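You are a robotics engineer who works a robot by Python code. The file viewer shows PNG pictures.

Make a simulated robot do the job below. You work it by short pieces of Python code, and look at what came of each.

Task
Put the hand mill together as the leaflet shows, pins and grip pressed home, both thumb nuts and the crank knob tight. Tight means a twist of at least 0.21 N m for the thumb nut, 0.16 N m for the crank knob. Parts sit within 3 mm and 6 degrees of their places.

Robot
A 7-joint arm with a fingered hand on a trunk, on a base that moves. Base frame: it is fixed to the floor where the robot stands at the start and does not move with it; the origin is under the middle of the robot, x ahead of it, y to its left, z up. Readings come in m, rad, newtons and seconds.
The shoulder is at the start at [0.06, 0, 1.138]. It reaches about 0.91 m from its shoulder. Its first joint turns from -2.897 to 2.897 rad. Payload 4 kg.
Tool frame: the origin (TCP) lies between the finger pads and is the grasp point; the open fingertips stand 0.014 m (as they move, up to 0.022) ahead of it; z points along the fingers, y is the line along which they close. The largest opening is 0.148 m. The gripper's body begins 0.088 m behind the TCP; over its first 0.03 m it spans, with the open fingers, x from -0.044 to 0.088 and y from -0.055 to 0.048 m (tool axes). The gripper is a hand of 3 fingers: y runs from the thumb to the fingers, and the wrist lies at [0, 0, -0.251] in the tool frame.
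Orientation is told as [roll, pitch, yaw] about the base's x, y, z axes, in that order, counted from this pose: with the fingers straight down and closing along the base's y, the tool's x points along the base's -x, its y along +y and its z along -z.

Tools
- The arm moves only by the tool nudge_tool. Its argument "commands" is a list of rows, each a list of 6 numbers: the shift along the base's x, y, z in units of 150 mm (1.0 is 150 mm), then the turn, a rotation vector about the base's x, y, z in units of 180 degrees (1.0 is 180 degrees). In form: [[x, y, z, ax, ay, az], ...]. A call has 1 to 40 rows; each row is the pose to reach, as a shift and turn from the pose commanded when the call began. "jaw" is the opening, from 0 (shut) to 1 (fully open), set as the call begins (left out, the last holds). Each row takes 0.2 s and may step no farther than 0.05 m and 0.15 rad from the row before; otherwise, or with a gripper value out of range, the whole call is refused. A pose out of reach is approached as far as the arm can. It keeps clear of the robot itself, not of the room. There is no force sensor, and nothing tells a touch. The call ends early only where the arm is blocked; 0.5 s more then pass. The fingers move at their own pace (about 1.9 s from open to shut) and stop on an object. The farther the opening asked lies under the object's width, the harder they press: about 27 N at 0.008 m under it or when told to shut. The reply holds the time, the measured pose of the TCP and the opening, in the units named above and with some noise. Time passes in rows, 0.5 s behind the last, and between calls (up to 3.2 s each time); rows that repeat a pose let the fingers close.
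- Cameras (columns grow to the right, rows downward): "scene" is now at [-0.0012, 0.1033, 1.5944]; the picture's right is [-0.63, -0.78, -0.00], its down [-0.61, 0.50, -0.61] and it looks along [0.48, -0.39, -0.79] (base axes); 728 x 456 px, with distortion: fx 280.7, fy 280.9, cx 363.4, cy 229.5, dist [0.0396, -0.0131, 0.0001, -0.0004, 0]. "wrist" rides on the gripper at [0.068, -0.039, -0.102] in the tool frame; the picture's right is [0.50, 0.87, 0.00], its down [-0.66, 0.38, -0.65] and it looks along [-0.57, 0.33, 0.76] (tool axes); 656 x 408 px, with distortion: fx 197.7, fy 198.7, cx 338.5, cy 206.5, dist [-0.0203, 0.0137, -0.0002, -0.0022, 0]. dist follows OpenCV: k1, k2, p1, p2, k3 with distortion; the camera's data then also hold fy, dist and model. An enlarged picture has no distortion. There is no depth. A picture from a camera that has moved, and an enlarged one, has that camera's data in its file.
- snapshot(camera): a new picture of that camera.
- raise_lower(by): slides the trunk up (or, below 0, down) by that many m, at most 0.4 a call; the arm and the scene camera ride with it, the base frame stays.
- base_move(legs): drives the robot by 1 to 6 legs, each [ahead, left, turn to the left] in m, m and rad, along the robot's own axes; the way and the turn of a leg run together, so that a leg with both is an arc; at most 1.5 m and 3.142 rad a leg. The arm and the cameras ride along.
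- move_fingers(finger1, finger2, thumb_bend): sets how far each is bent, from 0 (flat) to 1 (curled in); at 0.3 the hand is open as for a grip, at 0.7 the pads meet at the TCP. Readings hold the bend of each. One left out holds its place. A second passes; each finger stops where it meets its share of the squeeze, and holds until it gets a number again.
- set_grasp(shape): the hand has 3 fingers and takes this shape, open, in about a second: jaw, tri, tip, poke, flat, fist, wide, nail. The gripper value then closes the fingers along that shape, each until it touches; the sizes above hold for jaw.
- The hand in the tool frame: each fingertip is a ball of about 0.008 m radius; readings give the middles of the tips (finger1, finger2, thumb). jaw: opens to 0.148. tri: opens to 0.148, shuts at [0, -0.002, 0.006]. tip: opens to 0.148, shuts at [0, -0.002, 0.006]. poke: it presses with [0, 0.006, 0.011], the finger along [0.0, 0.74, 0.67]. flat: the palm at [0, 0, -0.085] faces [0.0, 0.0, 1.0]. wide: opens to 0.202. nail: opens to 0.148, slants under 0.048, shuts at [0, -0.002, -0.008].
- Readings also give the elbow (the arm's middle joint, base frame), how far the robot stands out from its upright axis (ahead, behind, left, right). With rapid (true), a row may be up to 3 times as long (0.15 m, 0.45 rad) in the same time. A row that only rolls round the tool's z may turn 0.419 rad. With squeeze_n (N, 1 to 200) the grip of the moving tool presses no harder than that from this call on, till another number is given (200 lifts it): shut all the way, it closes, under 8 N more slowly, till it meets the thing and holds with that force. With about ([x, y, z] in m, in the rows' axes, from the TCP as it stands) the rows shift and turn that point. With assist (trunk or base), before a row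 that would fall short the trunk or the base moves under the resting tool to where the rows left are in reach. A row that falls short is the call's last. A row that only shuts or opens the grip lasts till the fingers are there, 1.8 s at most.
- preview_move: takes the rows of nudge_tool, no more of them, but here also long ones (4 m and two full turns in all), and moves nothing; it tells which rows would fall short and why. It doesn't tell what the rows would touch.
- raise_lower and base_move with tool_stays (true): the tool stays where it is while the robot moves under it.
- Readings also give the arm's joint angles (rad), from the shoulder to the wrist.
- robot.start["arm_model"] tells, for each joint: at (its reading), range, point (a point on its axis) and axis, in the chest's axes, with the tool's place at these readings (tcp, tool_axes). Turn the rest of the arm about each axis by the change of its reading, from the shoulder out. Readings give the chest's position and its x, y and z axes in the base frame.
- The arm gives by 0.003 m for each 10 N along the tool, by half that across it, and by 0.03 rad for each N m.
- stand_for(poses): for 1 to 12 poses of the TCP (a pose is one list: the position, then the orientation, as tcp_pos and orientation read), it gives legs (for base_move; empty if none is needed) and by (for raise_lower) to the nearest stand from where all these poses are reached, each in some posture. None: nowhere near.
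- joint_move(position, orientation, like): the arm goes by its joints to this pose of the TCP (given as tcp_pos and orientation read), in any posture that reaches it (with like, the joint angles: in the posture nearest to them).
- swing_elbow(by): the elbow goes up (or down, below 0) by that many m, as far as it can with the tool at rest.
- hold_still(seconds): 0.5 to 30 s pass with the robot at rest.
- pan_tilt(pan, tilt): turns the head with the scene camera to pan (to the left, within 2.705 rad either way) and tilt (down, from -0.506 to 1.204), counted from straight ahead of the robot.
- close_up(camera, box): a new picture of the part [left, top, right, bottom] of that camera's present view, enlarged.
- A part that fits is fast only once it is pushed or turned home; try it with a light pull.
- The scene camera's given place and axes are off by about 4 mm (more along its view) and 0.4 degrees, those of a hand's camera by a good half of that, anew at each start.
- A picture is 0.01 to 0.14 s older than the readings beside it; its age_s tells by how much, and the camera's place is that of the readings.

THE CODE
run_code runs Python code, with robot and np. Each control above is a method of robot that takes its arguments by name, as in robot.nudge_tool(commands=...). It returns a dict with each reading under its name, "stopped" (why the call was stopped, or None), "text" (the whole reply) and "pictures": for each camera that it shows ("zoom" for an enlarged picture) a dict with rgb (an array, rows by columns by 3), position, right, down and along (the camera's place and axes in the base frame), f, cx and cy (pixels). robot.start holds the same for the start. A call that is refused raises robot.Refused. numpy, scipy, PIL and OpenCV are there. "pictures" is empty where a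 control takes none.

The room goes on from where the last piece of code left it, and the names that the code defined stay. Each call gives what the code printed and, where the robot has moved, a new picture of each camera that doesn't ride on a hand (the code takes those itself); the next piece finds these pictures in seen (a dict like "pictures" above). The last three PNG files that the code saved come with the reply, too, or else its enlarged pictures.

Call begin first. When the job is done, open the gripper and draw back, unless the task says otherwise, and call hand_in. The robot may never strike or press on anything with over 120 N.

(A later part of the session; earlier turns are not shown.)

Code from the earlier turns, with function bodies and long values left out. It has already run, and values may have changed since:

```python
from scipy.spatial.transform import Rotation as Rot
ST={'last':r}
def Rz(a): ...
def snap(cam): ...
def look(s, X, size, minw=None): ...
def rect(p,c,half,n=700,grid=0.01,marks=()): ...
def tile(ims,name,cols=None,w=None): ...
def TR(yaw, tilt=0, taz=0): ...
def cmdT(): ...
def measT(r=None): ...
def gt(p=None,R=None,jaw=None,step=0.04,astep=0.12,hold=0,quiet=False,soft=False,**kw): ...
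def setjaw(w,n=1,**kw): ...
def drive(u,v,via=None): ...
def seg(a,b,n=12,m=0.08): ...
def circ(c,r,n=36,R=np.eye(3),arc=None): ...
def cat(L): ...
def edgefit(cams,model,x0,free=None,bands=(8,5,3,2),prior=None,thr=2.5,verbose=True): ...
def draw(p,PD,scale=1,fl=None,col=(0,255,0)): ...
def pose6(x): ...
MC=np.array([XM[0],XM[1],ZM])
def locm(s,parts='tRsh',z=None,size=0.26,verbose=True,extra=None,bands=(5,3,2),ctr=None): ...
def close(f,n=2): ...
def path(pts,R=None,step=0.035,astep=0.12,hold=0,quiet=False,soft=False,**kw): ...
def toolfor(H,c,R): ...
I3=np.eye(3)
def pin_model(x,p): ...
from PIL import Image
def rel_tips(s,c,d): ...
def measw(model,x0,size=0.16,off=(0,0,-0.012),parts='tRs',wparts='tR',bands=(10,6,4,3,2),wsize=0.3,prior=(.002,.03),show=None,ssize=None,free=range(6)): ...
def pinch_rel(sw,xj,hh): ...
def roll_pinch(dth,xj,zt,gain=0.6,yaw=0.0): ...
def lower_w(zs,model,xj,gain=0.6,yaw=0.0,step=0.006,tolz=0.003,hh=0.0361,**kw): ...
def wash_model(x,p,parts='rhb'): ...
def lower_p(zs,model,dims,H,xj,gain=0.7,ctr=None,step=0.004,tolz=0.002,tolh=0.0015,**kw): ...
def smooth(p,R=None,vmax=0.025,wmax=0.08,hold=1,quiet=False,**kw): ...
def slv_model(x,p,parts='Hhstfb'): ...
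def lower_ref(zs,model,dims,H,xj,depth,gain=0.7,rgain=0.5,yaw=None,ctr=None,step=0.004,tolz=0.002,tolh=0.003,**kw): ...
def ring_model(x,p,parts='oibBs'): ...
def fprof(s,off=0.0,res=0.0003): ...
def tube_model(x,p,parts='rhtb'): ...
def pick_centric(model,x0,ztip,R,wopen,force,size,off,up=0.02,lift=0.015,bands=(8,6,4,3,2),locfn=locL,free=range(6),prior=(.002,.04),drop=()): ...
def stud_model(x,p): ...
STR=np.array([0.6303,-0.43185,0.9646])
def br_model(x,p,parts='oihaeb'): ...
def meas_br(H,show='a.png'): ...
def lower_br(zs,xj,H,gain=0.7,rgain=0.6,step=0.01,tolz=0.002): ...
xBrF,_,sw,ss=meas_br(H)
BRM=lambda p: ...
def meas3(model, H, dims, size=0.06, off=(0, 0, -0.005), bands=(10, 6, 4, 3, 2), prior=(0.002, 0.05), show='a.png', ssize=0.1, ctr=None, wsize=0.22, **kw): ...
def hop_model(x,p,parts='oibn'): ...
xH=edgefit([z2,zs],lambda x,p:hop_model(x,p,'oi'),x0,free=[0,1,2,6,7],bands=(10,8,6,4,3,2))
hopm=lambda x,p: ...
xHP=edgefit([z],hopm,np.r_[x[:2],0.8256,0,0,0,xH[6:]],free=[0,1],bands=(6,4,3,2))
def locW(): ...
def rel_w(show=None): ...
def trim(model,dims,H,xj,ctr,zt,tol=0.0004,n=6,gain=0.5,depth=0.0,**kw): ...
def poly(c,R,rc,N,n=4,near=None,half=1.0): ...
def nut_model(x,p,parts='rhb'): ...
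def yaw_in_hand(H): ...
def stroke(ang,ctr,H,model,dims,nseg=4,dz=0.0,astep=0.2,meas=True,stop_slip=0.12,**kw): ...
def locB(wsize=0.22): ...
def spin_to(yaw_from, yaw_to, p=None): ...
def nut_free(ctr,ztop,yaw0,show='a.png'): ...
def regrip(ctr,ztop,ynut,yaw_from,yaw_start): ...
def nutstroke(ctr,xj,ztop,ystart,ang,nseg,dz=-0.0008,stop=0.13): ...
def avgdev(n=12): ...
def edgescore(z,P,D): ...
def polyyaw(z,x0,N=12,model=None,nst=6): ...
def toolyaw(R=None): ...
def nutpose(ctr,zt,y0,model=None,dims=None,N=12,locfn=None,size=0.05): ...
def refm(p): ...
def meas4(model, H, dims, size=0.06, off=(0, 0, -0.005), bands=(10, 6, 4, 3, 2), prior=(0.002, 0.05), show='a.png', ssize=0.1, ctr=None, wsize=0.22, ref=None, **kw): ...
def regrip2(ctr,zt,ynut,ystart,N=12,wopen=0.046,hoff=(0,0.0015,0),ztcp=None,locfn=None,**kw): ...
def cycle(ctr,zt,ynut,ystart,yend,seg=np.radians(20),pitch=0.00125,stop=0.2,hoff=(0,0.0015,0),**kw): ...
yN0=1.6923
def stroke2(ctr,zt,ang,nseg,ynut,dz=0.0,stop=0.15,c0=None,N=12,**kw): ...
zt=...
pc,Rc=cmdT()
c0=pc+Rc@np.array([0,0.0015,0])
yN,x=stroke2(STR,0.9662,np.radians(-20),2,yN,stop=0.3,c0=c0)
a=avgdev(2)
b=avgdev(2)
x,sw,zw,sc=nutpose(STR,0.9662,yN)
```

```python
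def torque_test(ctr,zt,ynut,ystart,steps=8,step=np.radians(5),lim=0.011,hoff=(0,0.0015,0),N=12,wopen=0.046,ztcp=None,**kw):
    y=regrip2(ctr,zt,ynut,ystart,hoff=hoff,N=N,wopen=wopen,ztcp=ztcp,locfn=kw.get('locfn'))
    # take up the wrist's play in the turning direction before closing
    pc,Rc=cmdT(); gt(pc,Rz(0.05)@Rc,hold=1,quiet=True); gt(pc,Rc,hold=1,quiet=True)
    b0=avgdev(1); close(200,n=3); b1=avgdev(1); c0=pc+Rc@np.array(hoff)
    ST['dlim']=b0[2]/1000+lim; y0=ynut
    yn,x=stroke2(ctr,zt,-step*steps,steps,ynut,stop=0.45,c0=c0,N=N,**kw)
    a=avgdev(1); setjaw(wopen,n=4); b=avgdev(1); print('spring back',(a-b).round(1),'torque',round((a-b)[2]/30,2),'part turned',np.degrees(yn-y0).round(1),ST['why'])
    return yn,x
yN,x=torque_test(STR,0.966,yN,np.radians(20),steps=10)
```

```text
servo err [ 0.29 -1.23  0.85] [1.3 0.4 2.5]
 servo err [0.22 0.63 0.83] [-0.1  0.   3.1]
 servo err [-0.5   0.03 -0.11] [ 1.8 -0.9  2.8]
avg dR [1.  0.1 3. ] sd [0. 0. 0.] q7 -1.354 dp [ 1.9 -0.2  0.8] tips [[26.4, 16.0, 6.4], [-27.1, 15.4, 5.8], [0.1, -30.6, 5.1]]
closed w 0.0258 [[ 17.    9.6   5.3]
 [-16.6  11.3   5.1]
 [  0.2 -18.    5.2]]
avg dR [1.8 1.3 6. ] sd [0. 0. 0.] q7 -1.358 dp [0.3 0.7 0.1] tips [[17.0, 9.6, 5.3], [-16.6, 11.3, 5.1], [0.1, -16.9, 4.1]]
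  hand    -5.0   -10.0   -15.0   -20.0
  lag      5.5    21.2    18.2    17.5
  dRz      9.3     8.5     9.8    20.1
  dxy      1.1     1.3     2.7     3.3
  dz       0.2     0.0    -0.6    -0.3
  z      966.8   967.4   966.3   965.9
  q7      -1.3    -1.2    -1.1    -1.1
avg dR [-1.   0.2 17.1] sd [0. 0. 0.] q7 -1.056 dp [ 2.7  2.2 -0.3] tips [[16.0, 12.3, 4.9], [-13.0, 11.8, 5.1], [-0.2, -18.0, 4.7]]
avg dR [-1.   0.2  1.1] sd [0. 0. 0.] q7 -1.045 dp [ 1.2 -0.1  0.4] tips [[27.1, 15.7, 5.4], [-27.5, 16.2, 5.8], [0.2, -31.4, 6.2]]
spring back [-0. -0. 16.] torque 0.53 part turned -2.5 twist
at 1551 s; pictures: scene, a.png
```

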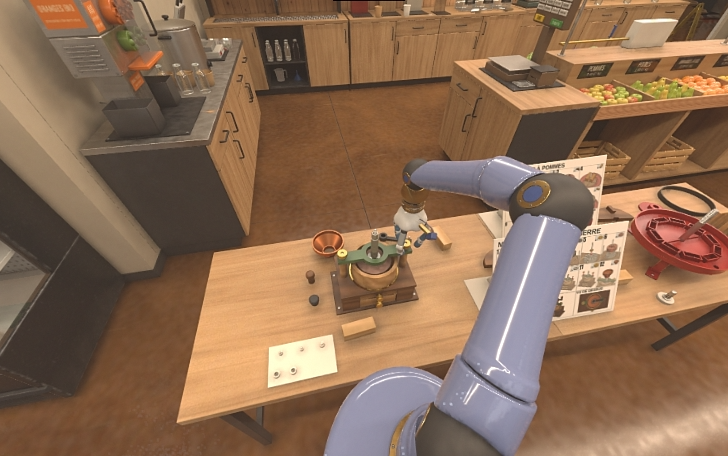

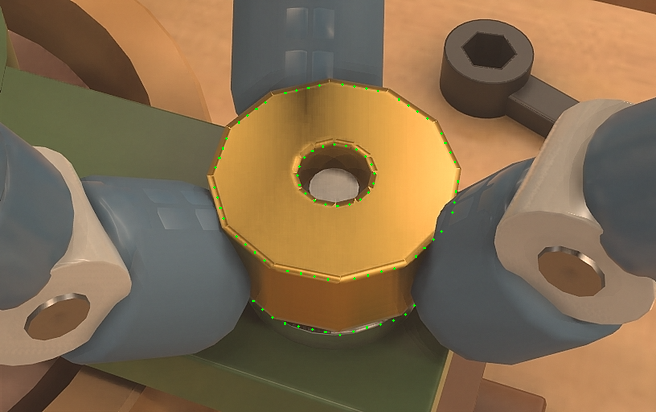

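```python
pc,Rc=cmdT(); gt(pc+[0,0,0.04],Rc,step=0.01,hold=1)
smooth([0.63,-0.44,1.10],TR(0),vmax=0.025)
smooth([0.60,-0.20,1.10],TR(0),vmax=0.035)
s=snap('scene'); Image.fromarray(s['rgb']).save('c.png')
z=robot.close_up(camera='scene',box=[490,225,635,330])['pictures']['zoom']; Image.fromarray(z['rgb']).resize((z['rgb'].shape[1]*2,z['rgb'].shape[0]*2),Image.LANCZOS).save('b.png')
```

```text
t=1552.2 pT=[ 631.5153 -432.3775 1007.3  ] d=[2.0233 0.9158 1.4108] dR=[-0.4044 -1.9587 1.055 ] yaw=-11.6 w=0.0466 q=[0.831, 0.843, 0.979, 1.545, -0.742, 1.159, -1.073]
t=1553.8 pT=[ 631.148 -439.0404 1100.7  ] d=[1.148 0.9596 0.7  ] dR=[ 3.0009 -0.9971 1.9015] yaw=0.1 w=0.0466 q=[0.878, 0.766, 1.105, 1.407, -0.682, 1.377, -1.339]
t=1556.4 pT=[ 601.6783 -199.1062 1098.5  ] d=[ 1.6783 0.8938 -1.5  ] dR=[ 2.0009 -0.9981 1.901 ] yaw=0.1 w=0.0466 q=[0.461, 0.693, 1.121, 1.532, -0.637, 1.318, -0.845]
at 1556 s; pictures: scene, c.png, b.png
```

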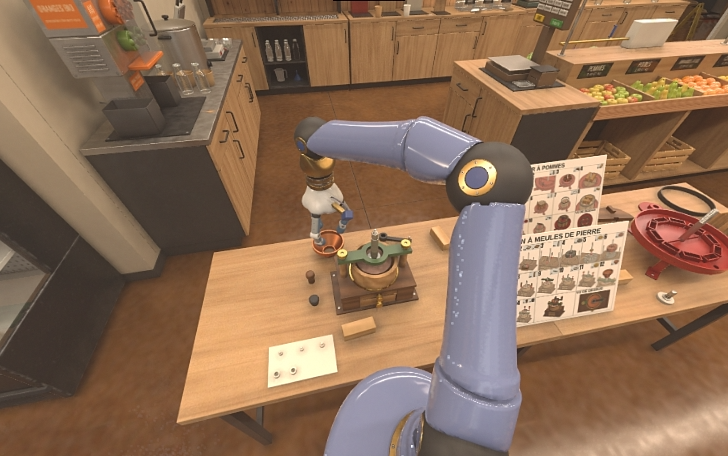

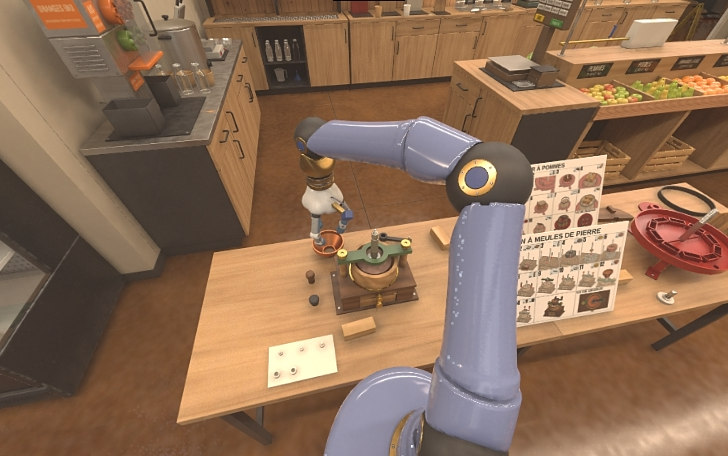

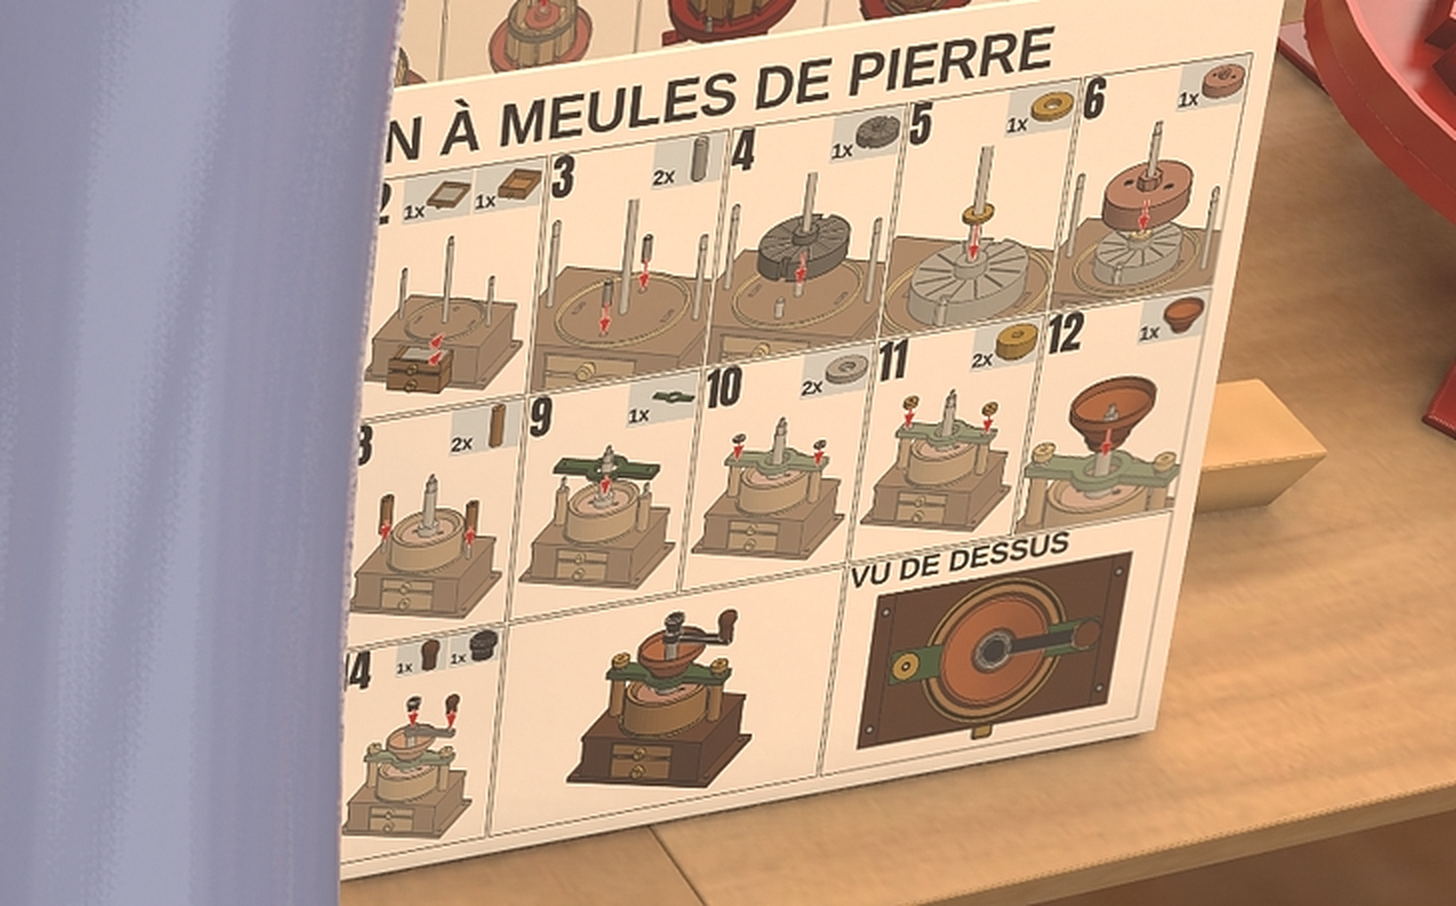

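```python
print(xHP,xH)
drive(0.17,-0.2)
smooth([0.78,-0.17,1.08],TR(0),vmax=0.035,jaw=0.134/0.148)
smooth([xHP[0],xHP[1],0.90],TR(0),vmax=0.03)
sw=locB(); zw=look(sw,xHP[:3]-[0,0,0.02],0.18)
x=edgefit([zw],hopm,xHP,free=[0,1],bands=(10,6,4,3,2),prior=[.003]*3+[.1]*3+[1]*(len(xHP)-6))
tile([Image.fromarray(sw['rgb']).rotate(180),draw(zw,hopm(x,zw))],'b.png')
```

```text
[ 0.8109 -0.2007  0.8256  0.      0.      0.      0.0593  0.0552  0.012   0.022   0.066 ] [ 0.632  -0.5536  0.8255  0.      0.      0.      0.0593  0.0552  0.012   0.022   0.066 ]
robot [ 0.1711 -0.1985  1.1512] head -0.004446052092372643 None t=1558.2 pT=[ 702.6883 -75.562 1099.5  ] d=[0. 0. 0.] dR=[0. 0. 0.] yaw=-0.0 w=0.0466 q=[0.463, 0.691, 1.121, 1.534, -0.635, 1.318, -0.846]
t=1560.1 pT=[ 778.1539 -170.4608 1080.5  ] d=[-1.8461 -0.4608 0.5  ] dR=[ 1.9998 -3.0001 -0.097 ] yaw=-0.0 w=0.1337 q=[0.485, 0.855, 1.016, 1.25, -0.709, 1.398, -1.103]
t=1562.6 pT=[ 810.4303 -200.8023 899.9  ] d=[-0.4604 -0.1041 -0.1  ] dR=[ 1.9998 -3.0001 -0.097 ] yaw=-0.0 w=0.1337 q=[0.449, 1.154, 0.869, 1.237, -0.881, 1.129, -1.101]
fit [ 812.4  -199.44  825.6     0.      0.      0.     59.29   55.24   12.     22.     66.  ] inl [0.38]
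at 1563 s; pictures: scene, b.png
```

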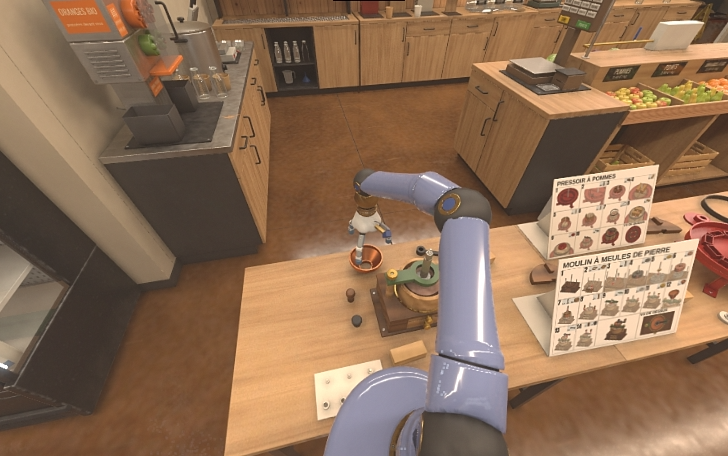

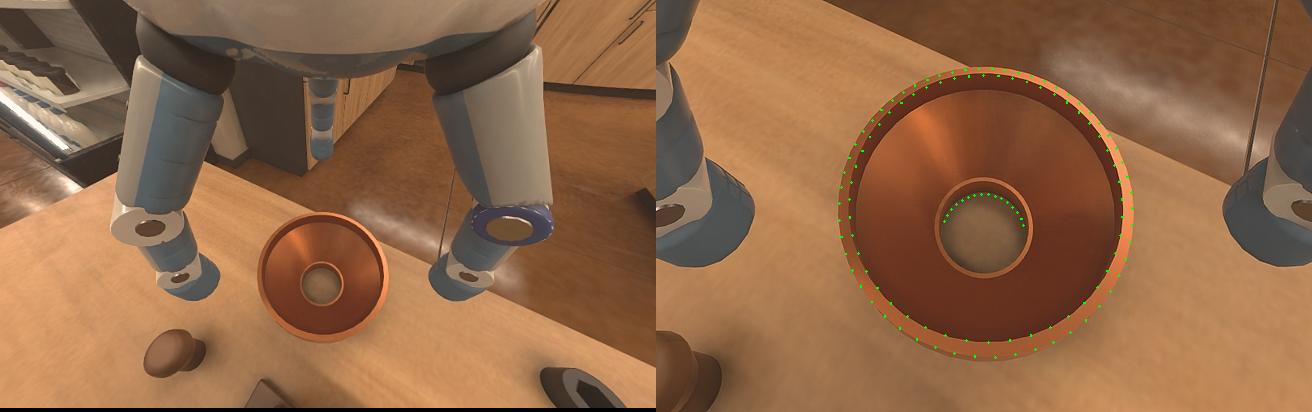

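```python
locW=lambda:snap('wrist')
x0=xHP.copy(); x0[:2]=(xHP[:2]+x[:2])/2
xj,HH=pick_centric(hopm,x0,0.8165,TR(0),0.134,20,0.17,(0,0,-0.01),up=0.03,lift=0.012,free=range(5),locfn=locW)
HD=xHP[6:]; print(xj[:6]*1000)
```

```text
servo err [-0.7   2.62 -1.  ] [ 2.7 -1.4  1.1]
 servo err [-0.5  -0.85 -0.56] [ 2.3 -3.7 -0.1]
 servo err [ 0.42 -0.51  2.95] [ 1.4 -2.8  0.3]
 servo err [ 0.64 -0.6  -0.78] [ 2.4 -3.4 -0. ]
 servo err [-0.53  3.31  0.89] [ 1.6 -1.9 -1.1]
closed w 0.1094 [[ 53.5  30.1   6.4]
 [-55.6  30.9   6. ]
 [  0.1 -66.2   5.9]]
fit [ 811.29 -199.15  826.2     0.32   -2.08    0.     59.29   55.24   12.     22.     66.  ] inl [0.94]
fit [ 811.07 -200.51  838.48    0.22   -3.5     0.26   59.29   55.24   12.     22.     66.  ] inl [0.93]
inhand [-0.2616 -2.0568 -2.7678]
[ 811.0747 -200.5119  838.4826    0.2204   -3.5018    0.2646]
at 1570 s; pictures: scene, b.png
```

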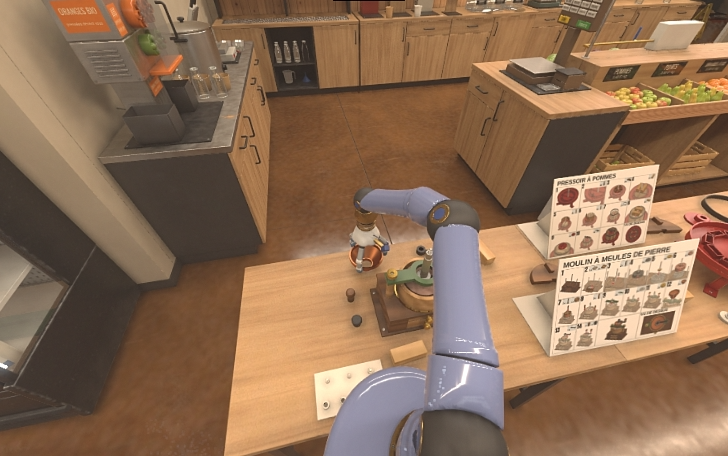

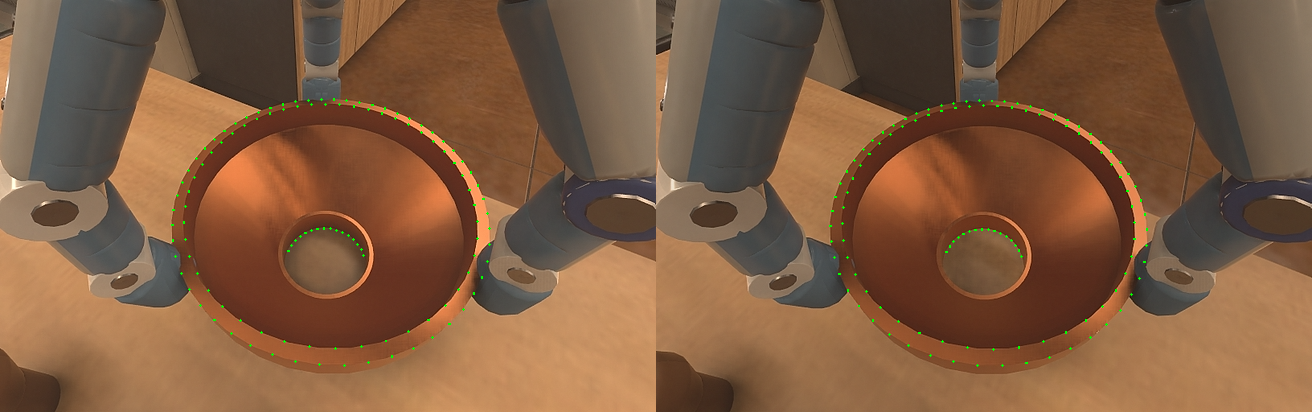

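```python
pc,Rc=cmdT(); smooth([pc[0],pc[1]+0.02,0.95],Rc,vmax=0.025)
smooth([0.76,-0.17,1.135],Rc,vmax=0.03)
drive(0.08,-0.2)
p,R=toolfor(HH,[MC[0],MC[1],1.135],I3); print(p,R)
smooth(p,R,vmax=0.03)
KH=dict(size=0.17,off=(0,0,-0.01),bands=(8,6,4,3,2),ssize=0.2,wsize=0.3)
xj,HH,sw,ss=meas4(hopm,HH,HD,**KH)
```

```text
t=1571.4 pT=[ 812.3505 -178.5998 951.1  ] d=[ 1.2341 -1.8392 1.1  ] dR=[ 1.9998 -4.0001 -0.096 ] yaw=-0.0 w=0.1094 q=[0.424, 1.086, 0.913, 1.216, -0.841, 1.216, -1.087]
t=1573.9 pT=[ 759.7562 -173.7915 1135.1  ] d=[-0.2438 -3.7915 0.1  ] dR=[ 1.9998 -3.0001 -0.097 ] yaw=-0.0 w=0.1098 q=[0.529, 0.763, 1.068, 1.244, -0.653, 1.485, -1.119]
robot [ 0.0797 -0.1992  1.1528] head -0.005202234364756642 None t=1575.3 pT=[ 670.4736 -174.5732 1134.9  ] d=[0. 0. 0.] dR=[0. 0. 0.] yaw=-0.0 w=0.1098 q=[0.529, 0.761, 1.068, 1.246, -0.653, 1.484, -1.119]
[ 0.6302 -0.3318  1.1322] [[-1.      0.0012 -0.0002]
 [ 0.0012  1.      0.0022]
 [ 0.0002  0.0022 -1.    ]]
t=1578.0 pT=[ 629.5633 -331.4634 1129.7  ] d=[-0.6494 0.2967 -2.5367] dR=[-0.1957 -3.2255 1.1046] yaw=-0.0 w=0.1099 q=[0.92, 0.702, 1.105, 1.382, -0.621, 1.426, -1.405]
joint [  -1.5    1.  1133.    -1.    -4.   -35.5] inhand [ 0.  -1.  -3.1]
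at 1578 s; pictures: scene, a.png
```

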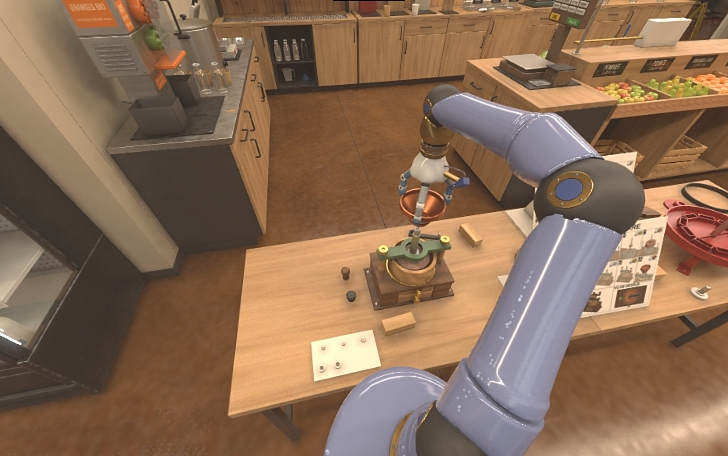

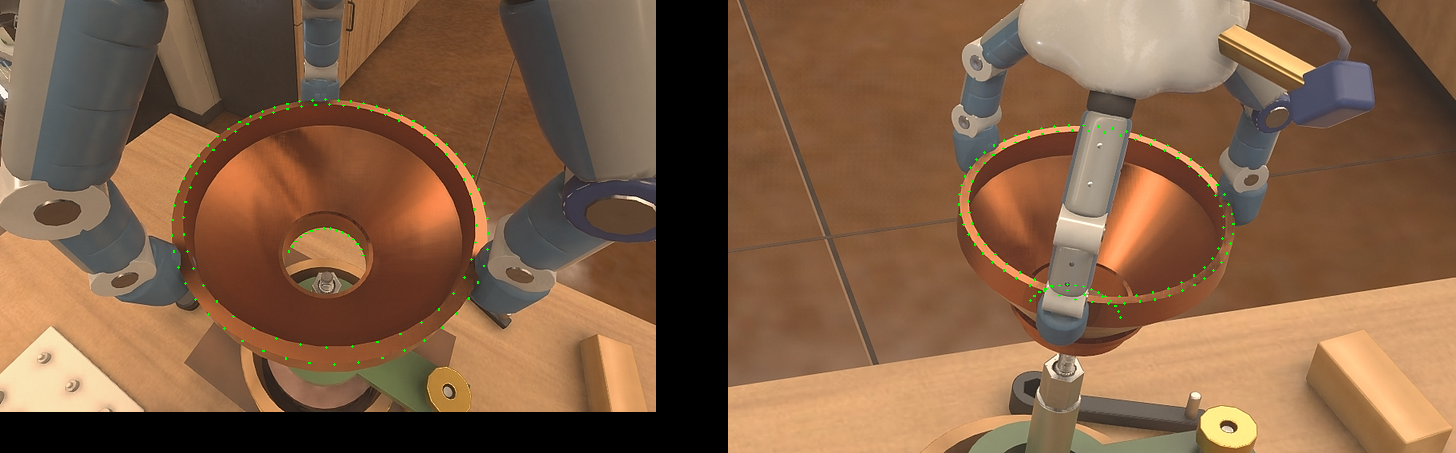

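```python
BC=np.array([xBrF[0],xBrF[1],0.9478]); print((BC-MC)*1000)
xj,HH=lower_ref([1.10,1.07,1.045,1.028,1.021],hopm,HD,HH,xj,0.066,ctr=BC,step=0.008,tolz=0.004,**KH)
xj,HH=trim(hopm,HD,HH,xj,BC,1.018,depth=0.066,**KH)
ss=snap('scene'); z=look(ss,[MC[0],MC[1],0.96],0.1); Image.fromarray(z['rgb']).save('b.png')
```

```text
[ 0.1023 -1.1779 93.5   ]
joint [  -0.4    0.1 1100.8   -4.4   -1.5  -21.9] inhand [-0.1 -1.1 -3.5]
   want 1100.0 d [-2.   0.7 -1.2] mouth off [-0.4  1. ]
joint [  -0.2   -0.2 1070.9   -0.2    5.7  -79.7] inhand [ 0.1 -0.9 -3.1]
   want 1070.0 d [-0.4  1.2 -0.4] mouth off [-0.6  1. ]
joint [   0.2   -1.8 1045.5    0.3    5.4 -148.4] inhand [ 0.1 -0.9 -3.1]
   want 1045.0 d [-1.5 -0.1  0.2] mouth off [-0.2 -0.6]
joint [  -0.1   -0.4 1027.5   -4.4   -4.1  -54.3] inhand [ 0.3 -1.  -3.4]
   want 1028.0 d [-0.3  1.  -1.3] mouth off [0.1 0.5]
joint [  -0.6   -1.1 1021.9   -3.    -6.9 -105.7] inhand [ 0.3 -0.7 -3. ]
   want 1021.0 d [-0.8  1.6  0.5] mouth off [-0.2 -0.1]
joint [   0.2   -1.6 1017.4   -1.3   -1.8 -105.7] inhand [-0.1 -0.6 -2.9]
joint [   0.2   -1.8 1017.4   -4.7   -3.3  -33.3] inhand [ 0.3 -0.7 -3.2]
joint [  -0.3   -1.4 1017.6   -3.8   -4.8  -81.5] inhand [ 0.2 -0.6 -3. ]
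joint [   0.2   -0.8 1017.3   -2.4   -5.2  -82.2] inhand [ 0.  -0.5 -2.6]
joint [  -0.5   -0.9 1016.9   -1.5   -8.1  -57.3] inhand [ 0.2 -0.5 -2.7]
trimmed [-0.05  0.16] z 1.0169040369463096
at 1586 s; pictures: scene, a.png, b.png
```

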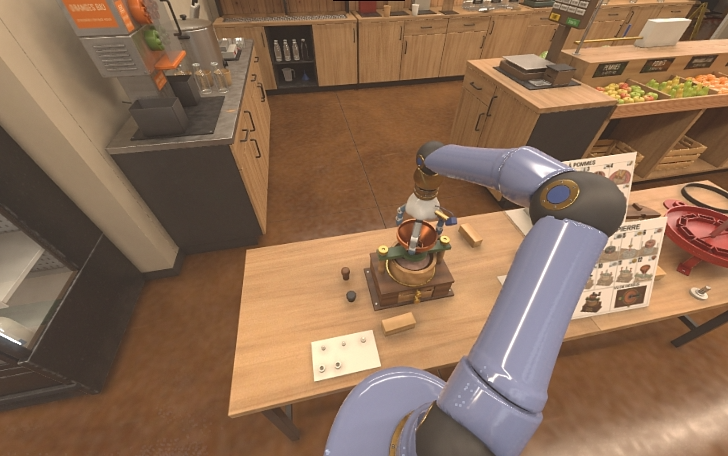

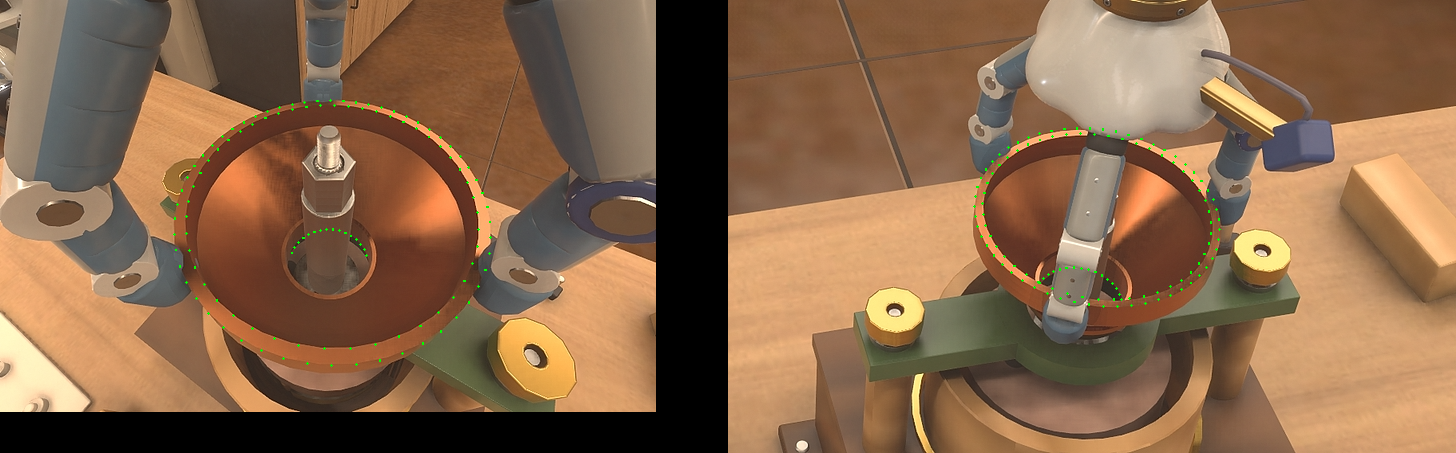

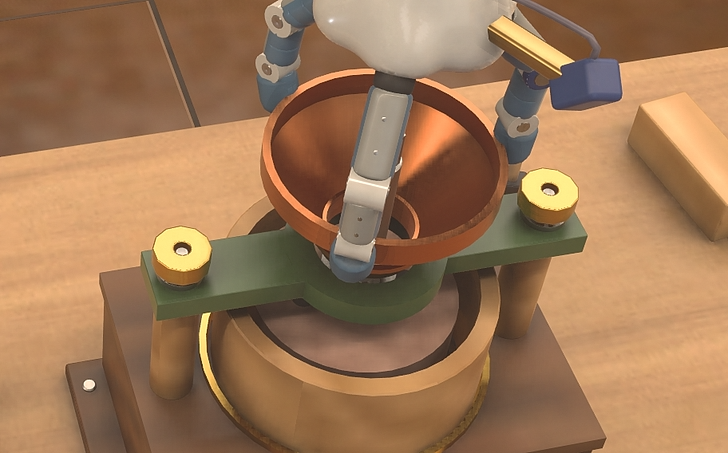

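```python
xj,HH=lower_ref(list(np.arange(1.015,0.992,-0.002)),hopm,HD,HH,xj,0.066,ctr=BC,gain=0.3,rgain=0.2,step=0.003,tolz=0.0016,**KH)
ss=snap('scene'); z=look(ss,[MC[0],MC[1],0.96],0.1); Image.fromarray(z['rgb']).save('b.png')
```

```text
joint [  -0.4   -1.  1014.8   -2.8   -3.3  -25.4] inhand [ 0.1 -0.6 -3. ]
   want 1015.0 d [-1.5 -0.9 -0.9] mouth off [-0.3 -0. ]
joint [  -1.    -0.6 1012.8   -0.7    3.5 -129.5] inhand [ 0.6 -0.8 -3.6]
   want 1013.0 d [-1.5  0.1 -1.2] mouth off [-1.3  0.6]
joint [  -0.4   -1.4 1011.6   -1.7    2.  -162. ] inhand [ 0.3 -0.5 -2.9]
   want 1011.0 d [-1.8 -0.7 -0.6] mouth off [-0.7 -0.3]
joint [   0.1   -1.2 1008.1   -1.     4.  -198.5] inhand [ 0.2 -0.4 -3. ]
   want 1009.0 d [-1.5 -1.5 -1.1] mouth off [-0.3 -0.1]
joint [  -0.2   -1.1 1007.9    3.2   -2.9 -204.4] inhand [ 0.4 -0.6 -2.7]
   want 1007.0 d [-0.9 -0.6  0.4] mouth off [-0.1  0.3]
joint [   0.3   -1.3 1005.6    1.2    0.1 -181.8] inhand [ 0.1 -0.3 -2.7]
   want 1005.0 d [-2.5 -1.6  0.4] mouth off [ 0.2 -0.1]
joint [   0.4   -0.6 1003.1    0.5   -8.8 -181.2] inhand [ 0.2  0.1 -2.4]
   want 1003.0 d [-0.3  0.5  0.2] mouth off [0.9 0.6]
joint [   0.3   -0.7 1002.9    0.9  -11.4 -181.2] inhand [ 0.2  0.2 -2.6]
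   want 1001.0 d [-0.2  0.5  2. ] mouth off [1.  0.5]
STOP
at 1591 s; pictures: scene, a.png, b.png
```

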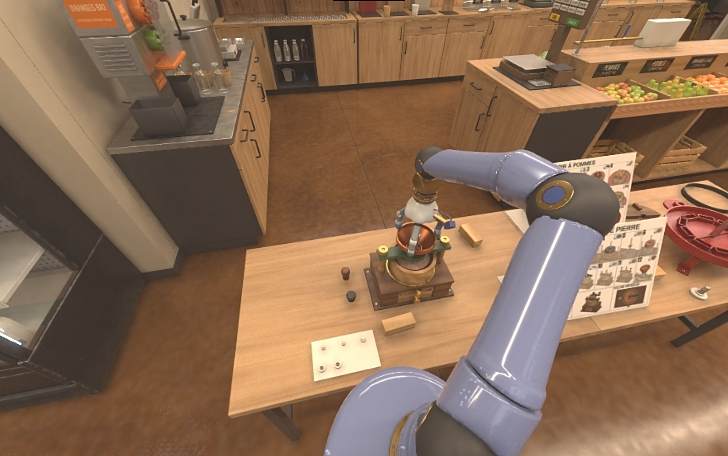

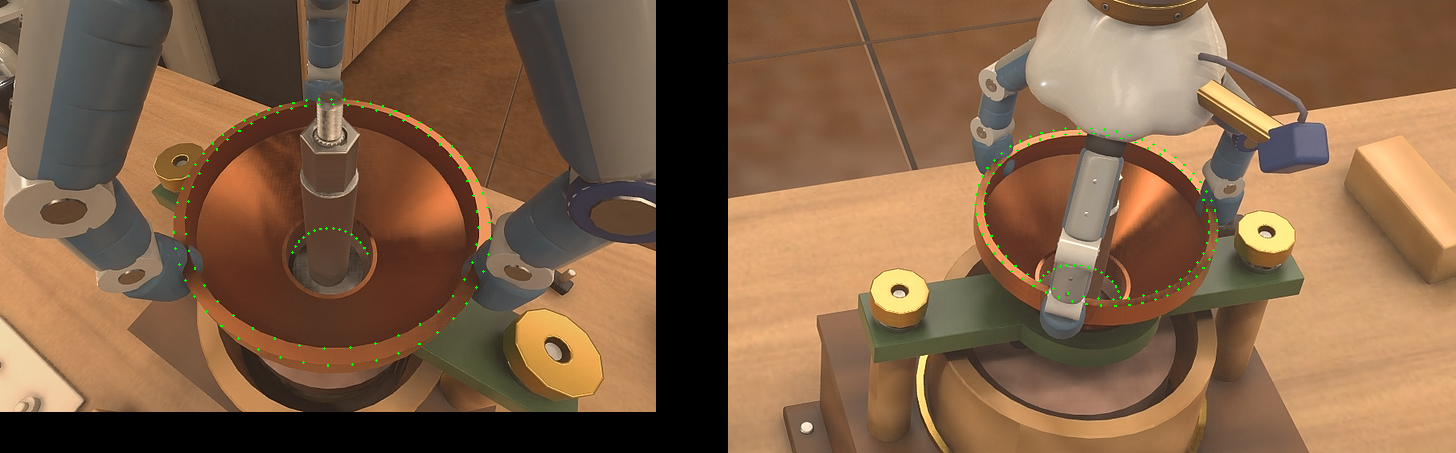

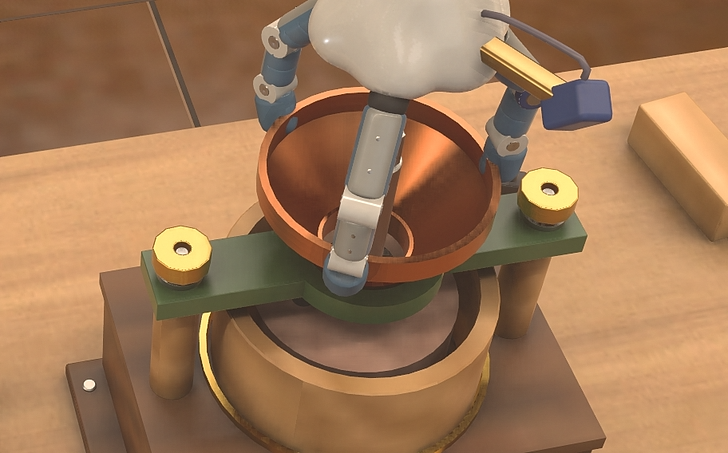

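```python
print(ST['last']['grip_width'],ST['last']['fingertips'])
pc,Rc=cmdT(); gt(pc+[0,0,0.0015],Rc,hold=1)
setjaw(0.14,n=5); print(ST['last']['fingertips'])
pc,Rc=cmdT(); smooth(pc+[0,0,0.09],Rc,vmax=0.015)
sw=locB(0.3); ss=locm(snap('scene'),parts='t',size=0.28,bands=(6,3,2),verbose=False,extra=BRM,ctr=[MC[0],MC[1],0.9])
zw=look(sw,[MC[0],MC[1],0.99],0.17); zs=look(ss,[MC[0],MC[1],0.99],0.2)
xHF=edgefit([zw,zs],hopm,np.r_[xj[:3],0,0,0,HD],free=range(5),bands=(8,6,4,3,2),prior=[.003]*3+[.05]*3+[1]*5)
print((xHF[:2]-MC[:2])*1000)
tile([draw(zw,hopm(xHF,zw)),draw(zs,hopm(xHF,zs))],'a.png')
```

```text
0.1068 [[0.0509, 0.0327, 0.0054], [-0.0519, 0.0331, 0.006], [0.0001, -0.0614, 0.0053]]
t=1591.7 pT=[ 632.1245 -333.8468 1000.  ] d=[-0.1865 0.4786 0.7096] dR=[-4.6284 3.8766 -0.8805] yaw=-0.1 w=0.1068 q=[0.89, 0.848, 0.984, 1.564, -0.75, 1.15, -1.314]
[[0.0686, 0.0395, 0.006], [-0.0684, 0.0391, 0.0049], [-0.0008, -0.0781, 0.0064]]
t=1596.4 pT=[ 631.938 -336.0863 1088.5  ] d=[-0.373 -1.7609 -0.7904] dR=[-4.639  4.865  4.1218] yaw=0.2 w=0.1411 q=[0.916, 0.752, 1.072, 1.44, -0.66, 1.344, -1.386]
fit [ 630.44 -334.06 1002.73   -1.04   -4.24    0.     59.29   55.24   12.     22.     66.  ] inl [0.91, 0.82]
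[-0.0312 -0.2336]
at 1596 s; pictures: scene, a.png
```

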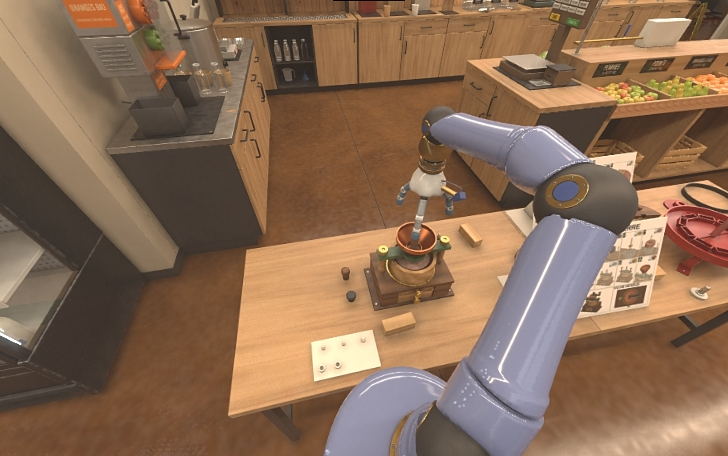

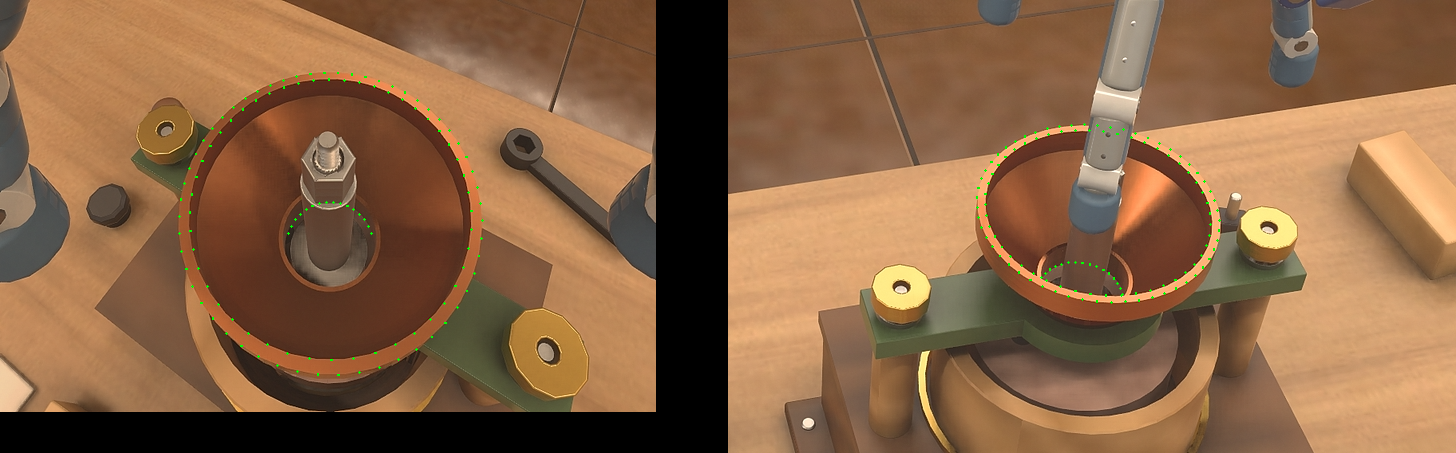

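```python
pc,Rc=cmdT(); gt(pc+[0,0,0.02],Rc,hold=1,quiet=True)
drive(0.18,-0.33)
smooth([0.84,-0.47,1.02],TR(np.radians(60)),vmax=0.03,wmax=0.12,jaw=0.10/0.148)
smooth([0.86,-0.47,0.90],TR(np.radians(60)),vmax=0.03)
sw=snap('wrist'); zw=look(sw,[0.815,-0.46,0.775],0.15)
ss=locm(snap('scene'),parts='t',size=0.28,bands=(6,3,2),verbose=False,extra=BRM,ctr=[MC[0],MC[1],0.9]); zs=look(ss,[0.815,-0.46,0.775],0.15)
tile([Image.fromarray(sw['rgb']).rotate(180),Image.fromarray(zw['rgb']).rotate(180),zs,rect(zw,[0.815,-0.46,0.772],0.08,n=450)],'b.png',cols=2)
V1=(sw,zw,ss,zs)
```

```text
robot [ 0.1785 -0.3295  1.1517] head -0.009033909258643558 None t=1598.9 pT=[ 728.6143 -468.7866 1109.4  ] d=[0. 0. 0.] dR=[0. 0. 0.] yaw=-0.2 w=0.1411 q=[0.916, 0.735, 1.082, 1.401, -0.637, 1.388, -1.405]
t=1602.8 pT=[ 841.2248 -469.4966 1018.8  ] d=[ 1.2248 0.5034 -1.2  ] dR=[ 4.2392 3.321 -4.2925] yaw=59.8 w=0.1007 q=[0.585, 1.154, 1.051, 0.848, -0.918, 1.499, -2.498]
t=1604.5 pT=[ 862.7194 -468.6028 898.6  ] d=[ 2.7194 1.3972 -1.4  ] dR=[ 4.2392 3.321 -4.2925] yaw=59.8 w=0.1007 q=[0.52, 1.365, 0.991, 0.759, -0.997, 1.351, -2.512]
at 1605 s; pictures: scene, b.png
```

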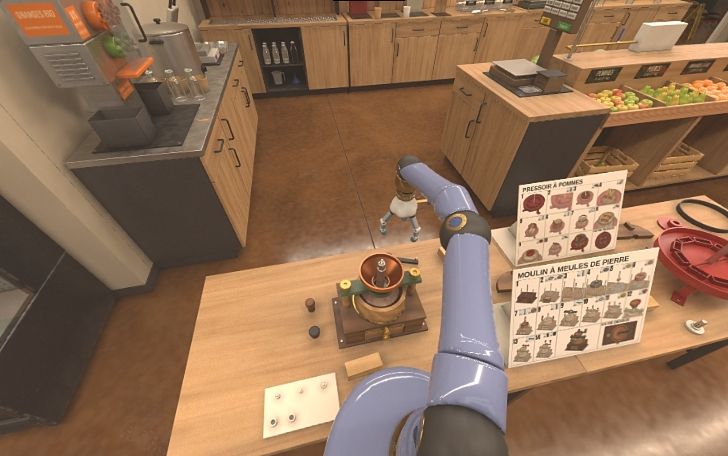

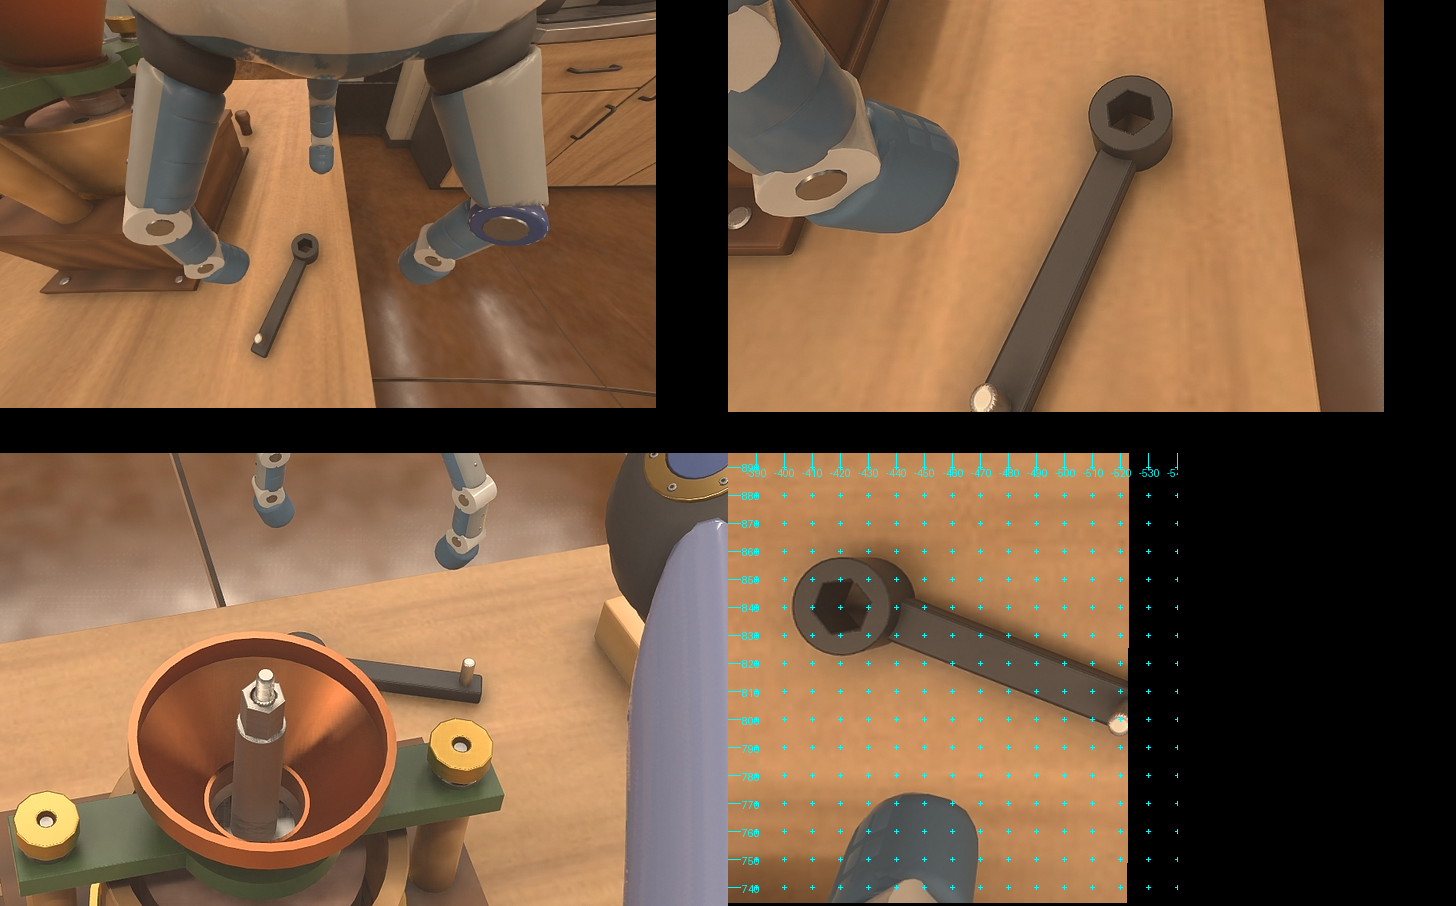

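```python
smooth([0.85,-0.46,0.88],TR(np.radians(-30)),vmax=0.03,wmax=0.14)
s2=snap('wrist'); z2=look(s2,[0.82,-0.47,0.772],0.10)
smooth([0.83,-0.45,0.88],TR(np.radians(-100)),vmax=0.03,wmax=0.14)
s3=snap('wrist'); z3=look(s3,[0.825,-0.46,0.772],0.12)
tile([Image.fromarray(z2['rgb']).rotate(180),Image.fromarray(z3['rgb']).rotate(180),rect(z2,[0.82,-0.47,0.779],0.07,n=600),rect(z3,[0.82,-0.47,0.779],0.07,n=600)],'b.png',cols=2)
```

```text
t=1608.5 pT=[ 851.2776 -458.1656 880.3  ] d=[1.2776 1.8344 0.3  ] dR=[-1.7323 0.9996 0.4988] yaw=-30.0 w=0.1007 q=[0.513, 1.304, 0.824, 0.89, -0.855, 1.22, -0.916]
t=1611.7 pT=[ 830.4142 -448.2612 878.6  ] d=[ 0.4142 1.7388 -1.4  ] dR=[-3.4787 -2.4287 -2.7662] yaw=-100.2 w=0.1007 q=[0.49, 1.178, 0.639, 1.066, -0.675, 1.087, 0.309]
at 1612 s; pictures: scene, b.png
```

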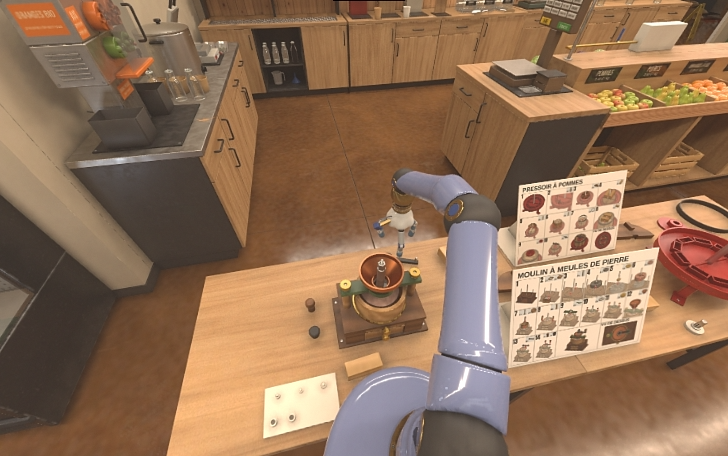

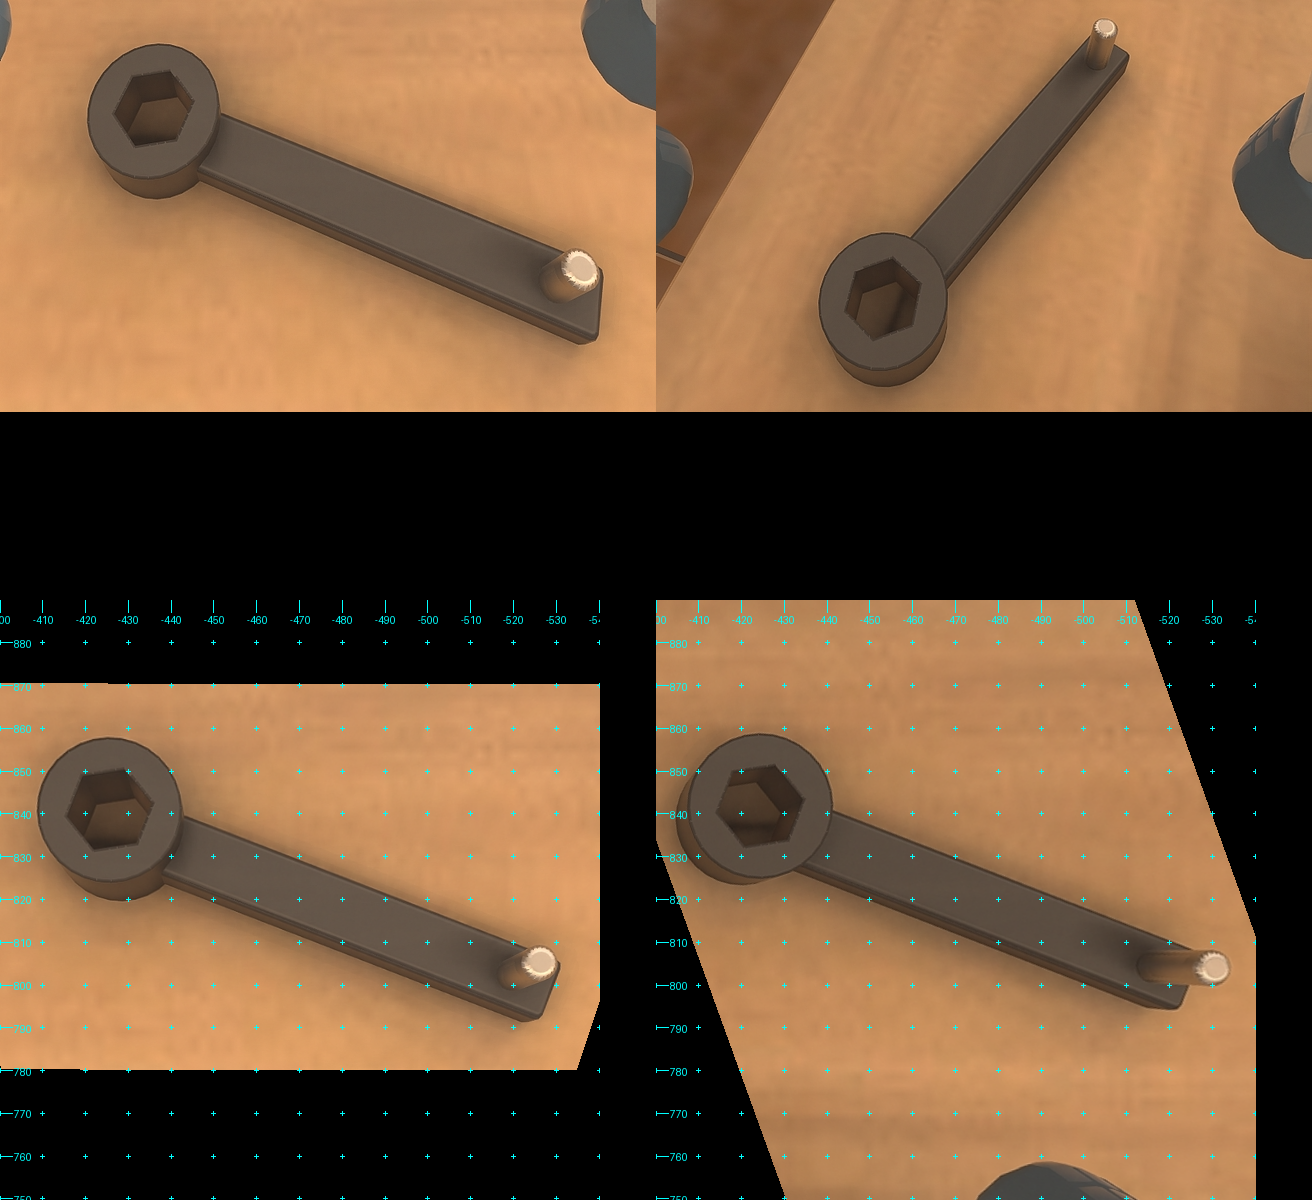

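```python
def crank_model(x,p,parts='ohapb'):
    c,R=pose6(x); rh,rx,hh,aw,ad,al,pl,ph,pr=x[6:15]; ex,ey,ez=R.T; L=[]
    if 'o' in parts: L.append(circ(c,rh,28,R))
    if 'h' in parts: L+=poly(c,R@Rz(np.pi/6),rx,6,n=4)
    if 'b' in parts:
        d=R.T@(p['position']-c); a=np.arctan2(d[1],d[0]); t=a+np.linspace(-0.7,0.7,10)
        L.append((c-ez*hh+(np.stack([np.cos(t),np.sin(t),0*t],-1)*rh)@R.T,np.stack([-np.sin(t),np.cos(t),0*t],-1)@R.T))
    if 'a' in parts:
        # outline of the arm: upper edge on the far side, lower edge on the near side
        d=R.T@(p['position']-c)
        for sg in(1,-1):
            dep=hh if sg*d[1]>aw else ad
            L.append(seg(c+ex*0.03+ey*sg*aw-ez*dep,c+ex*(al-0.018)+ey*sg*aw-ez*dep,14))
    if 'p' in parts: L.append(circ(c+ex*pl+ez*ph,pr,12,R))
    return cat(L)
x0=np.r_[0.8415,-0.425,0.777,0,0,np.radians(-111),0.0168,0.0104,0.017,0.008,0.007,0.11,0.102,0.012,0.0037]
ZC=[V1[1],z2,z3]
xC=edgefit(ZC,lambda x,p:crank_model(x,p,'ohb'),x0,free=[0,1,2,5,6,7,8],bands=(12,8,5,3,2),prior=[.003]*3+[.05]*3+[.002]*9)
xC=edgefit(ZC,crank_model,xC,free=[0,1,2,3,4,5,6,7,8,9,10,12,13,14],bands=(12,8,5,3,2),prior=[.003]*3+[.03]*3+[.002]*5+[.004]*4)
tile([draw(z,crank_model(xC,z)) for z in ZC],'b.png',cols=2)
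```

```text
fit [  841.1   -424.56   779.65     0.       0.   -1940.01    17.05    10.4     19.28     8.       7.     110.     102.      12.       3.7 ] inl [0.76, 0.27, 0.39]
fit [  841.1   -424.57   779.65     2.45    -0.68 -1940.47    17.05    10.4     19.37     7.5      7.68   110.     103.74    11.69     3.05] inl [0.82, 0.5, 0.28]
at 1612 s; pictures: b.png
```

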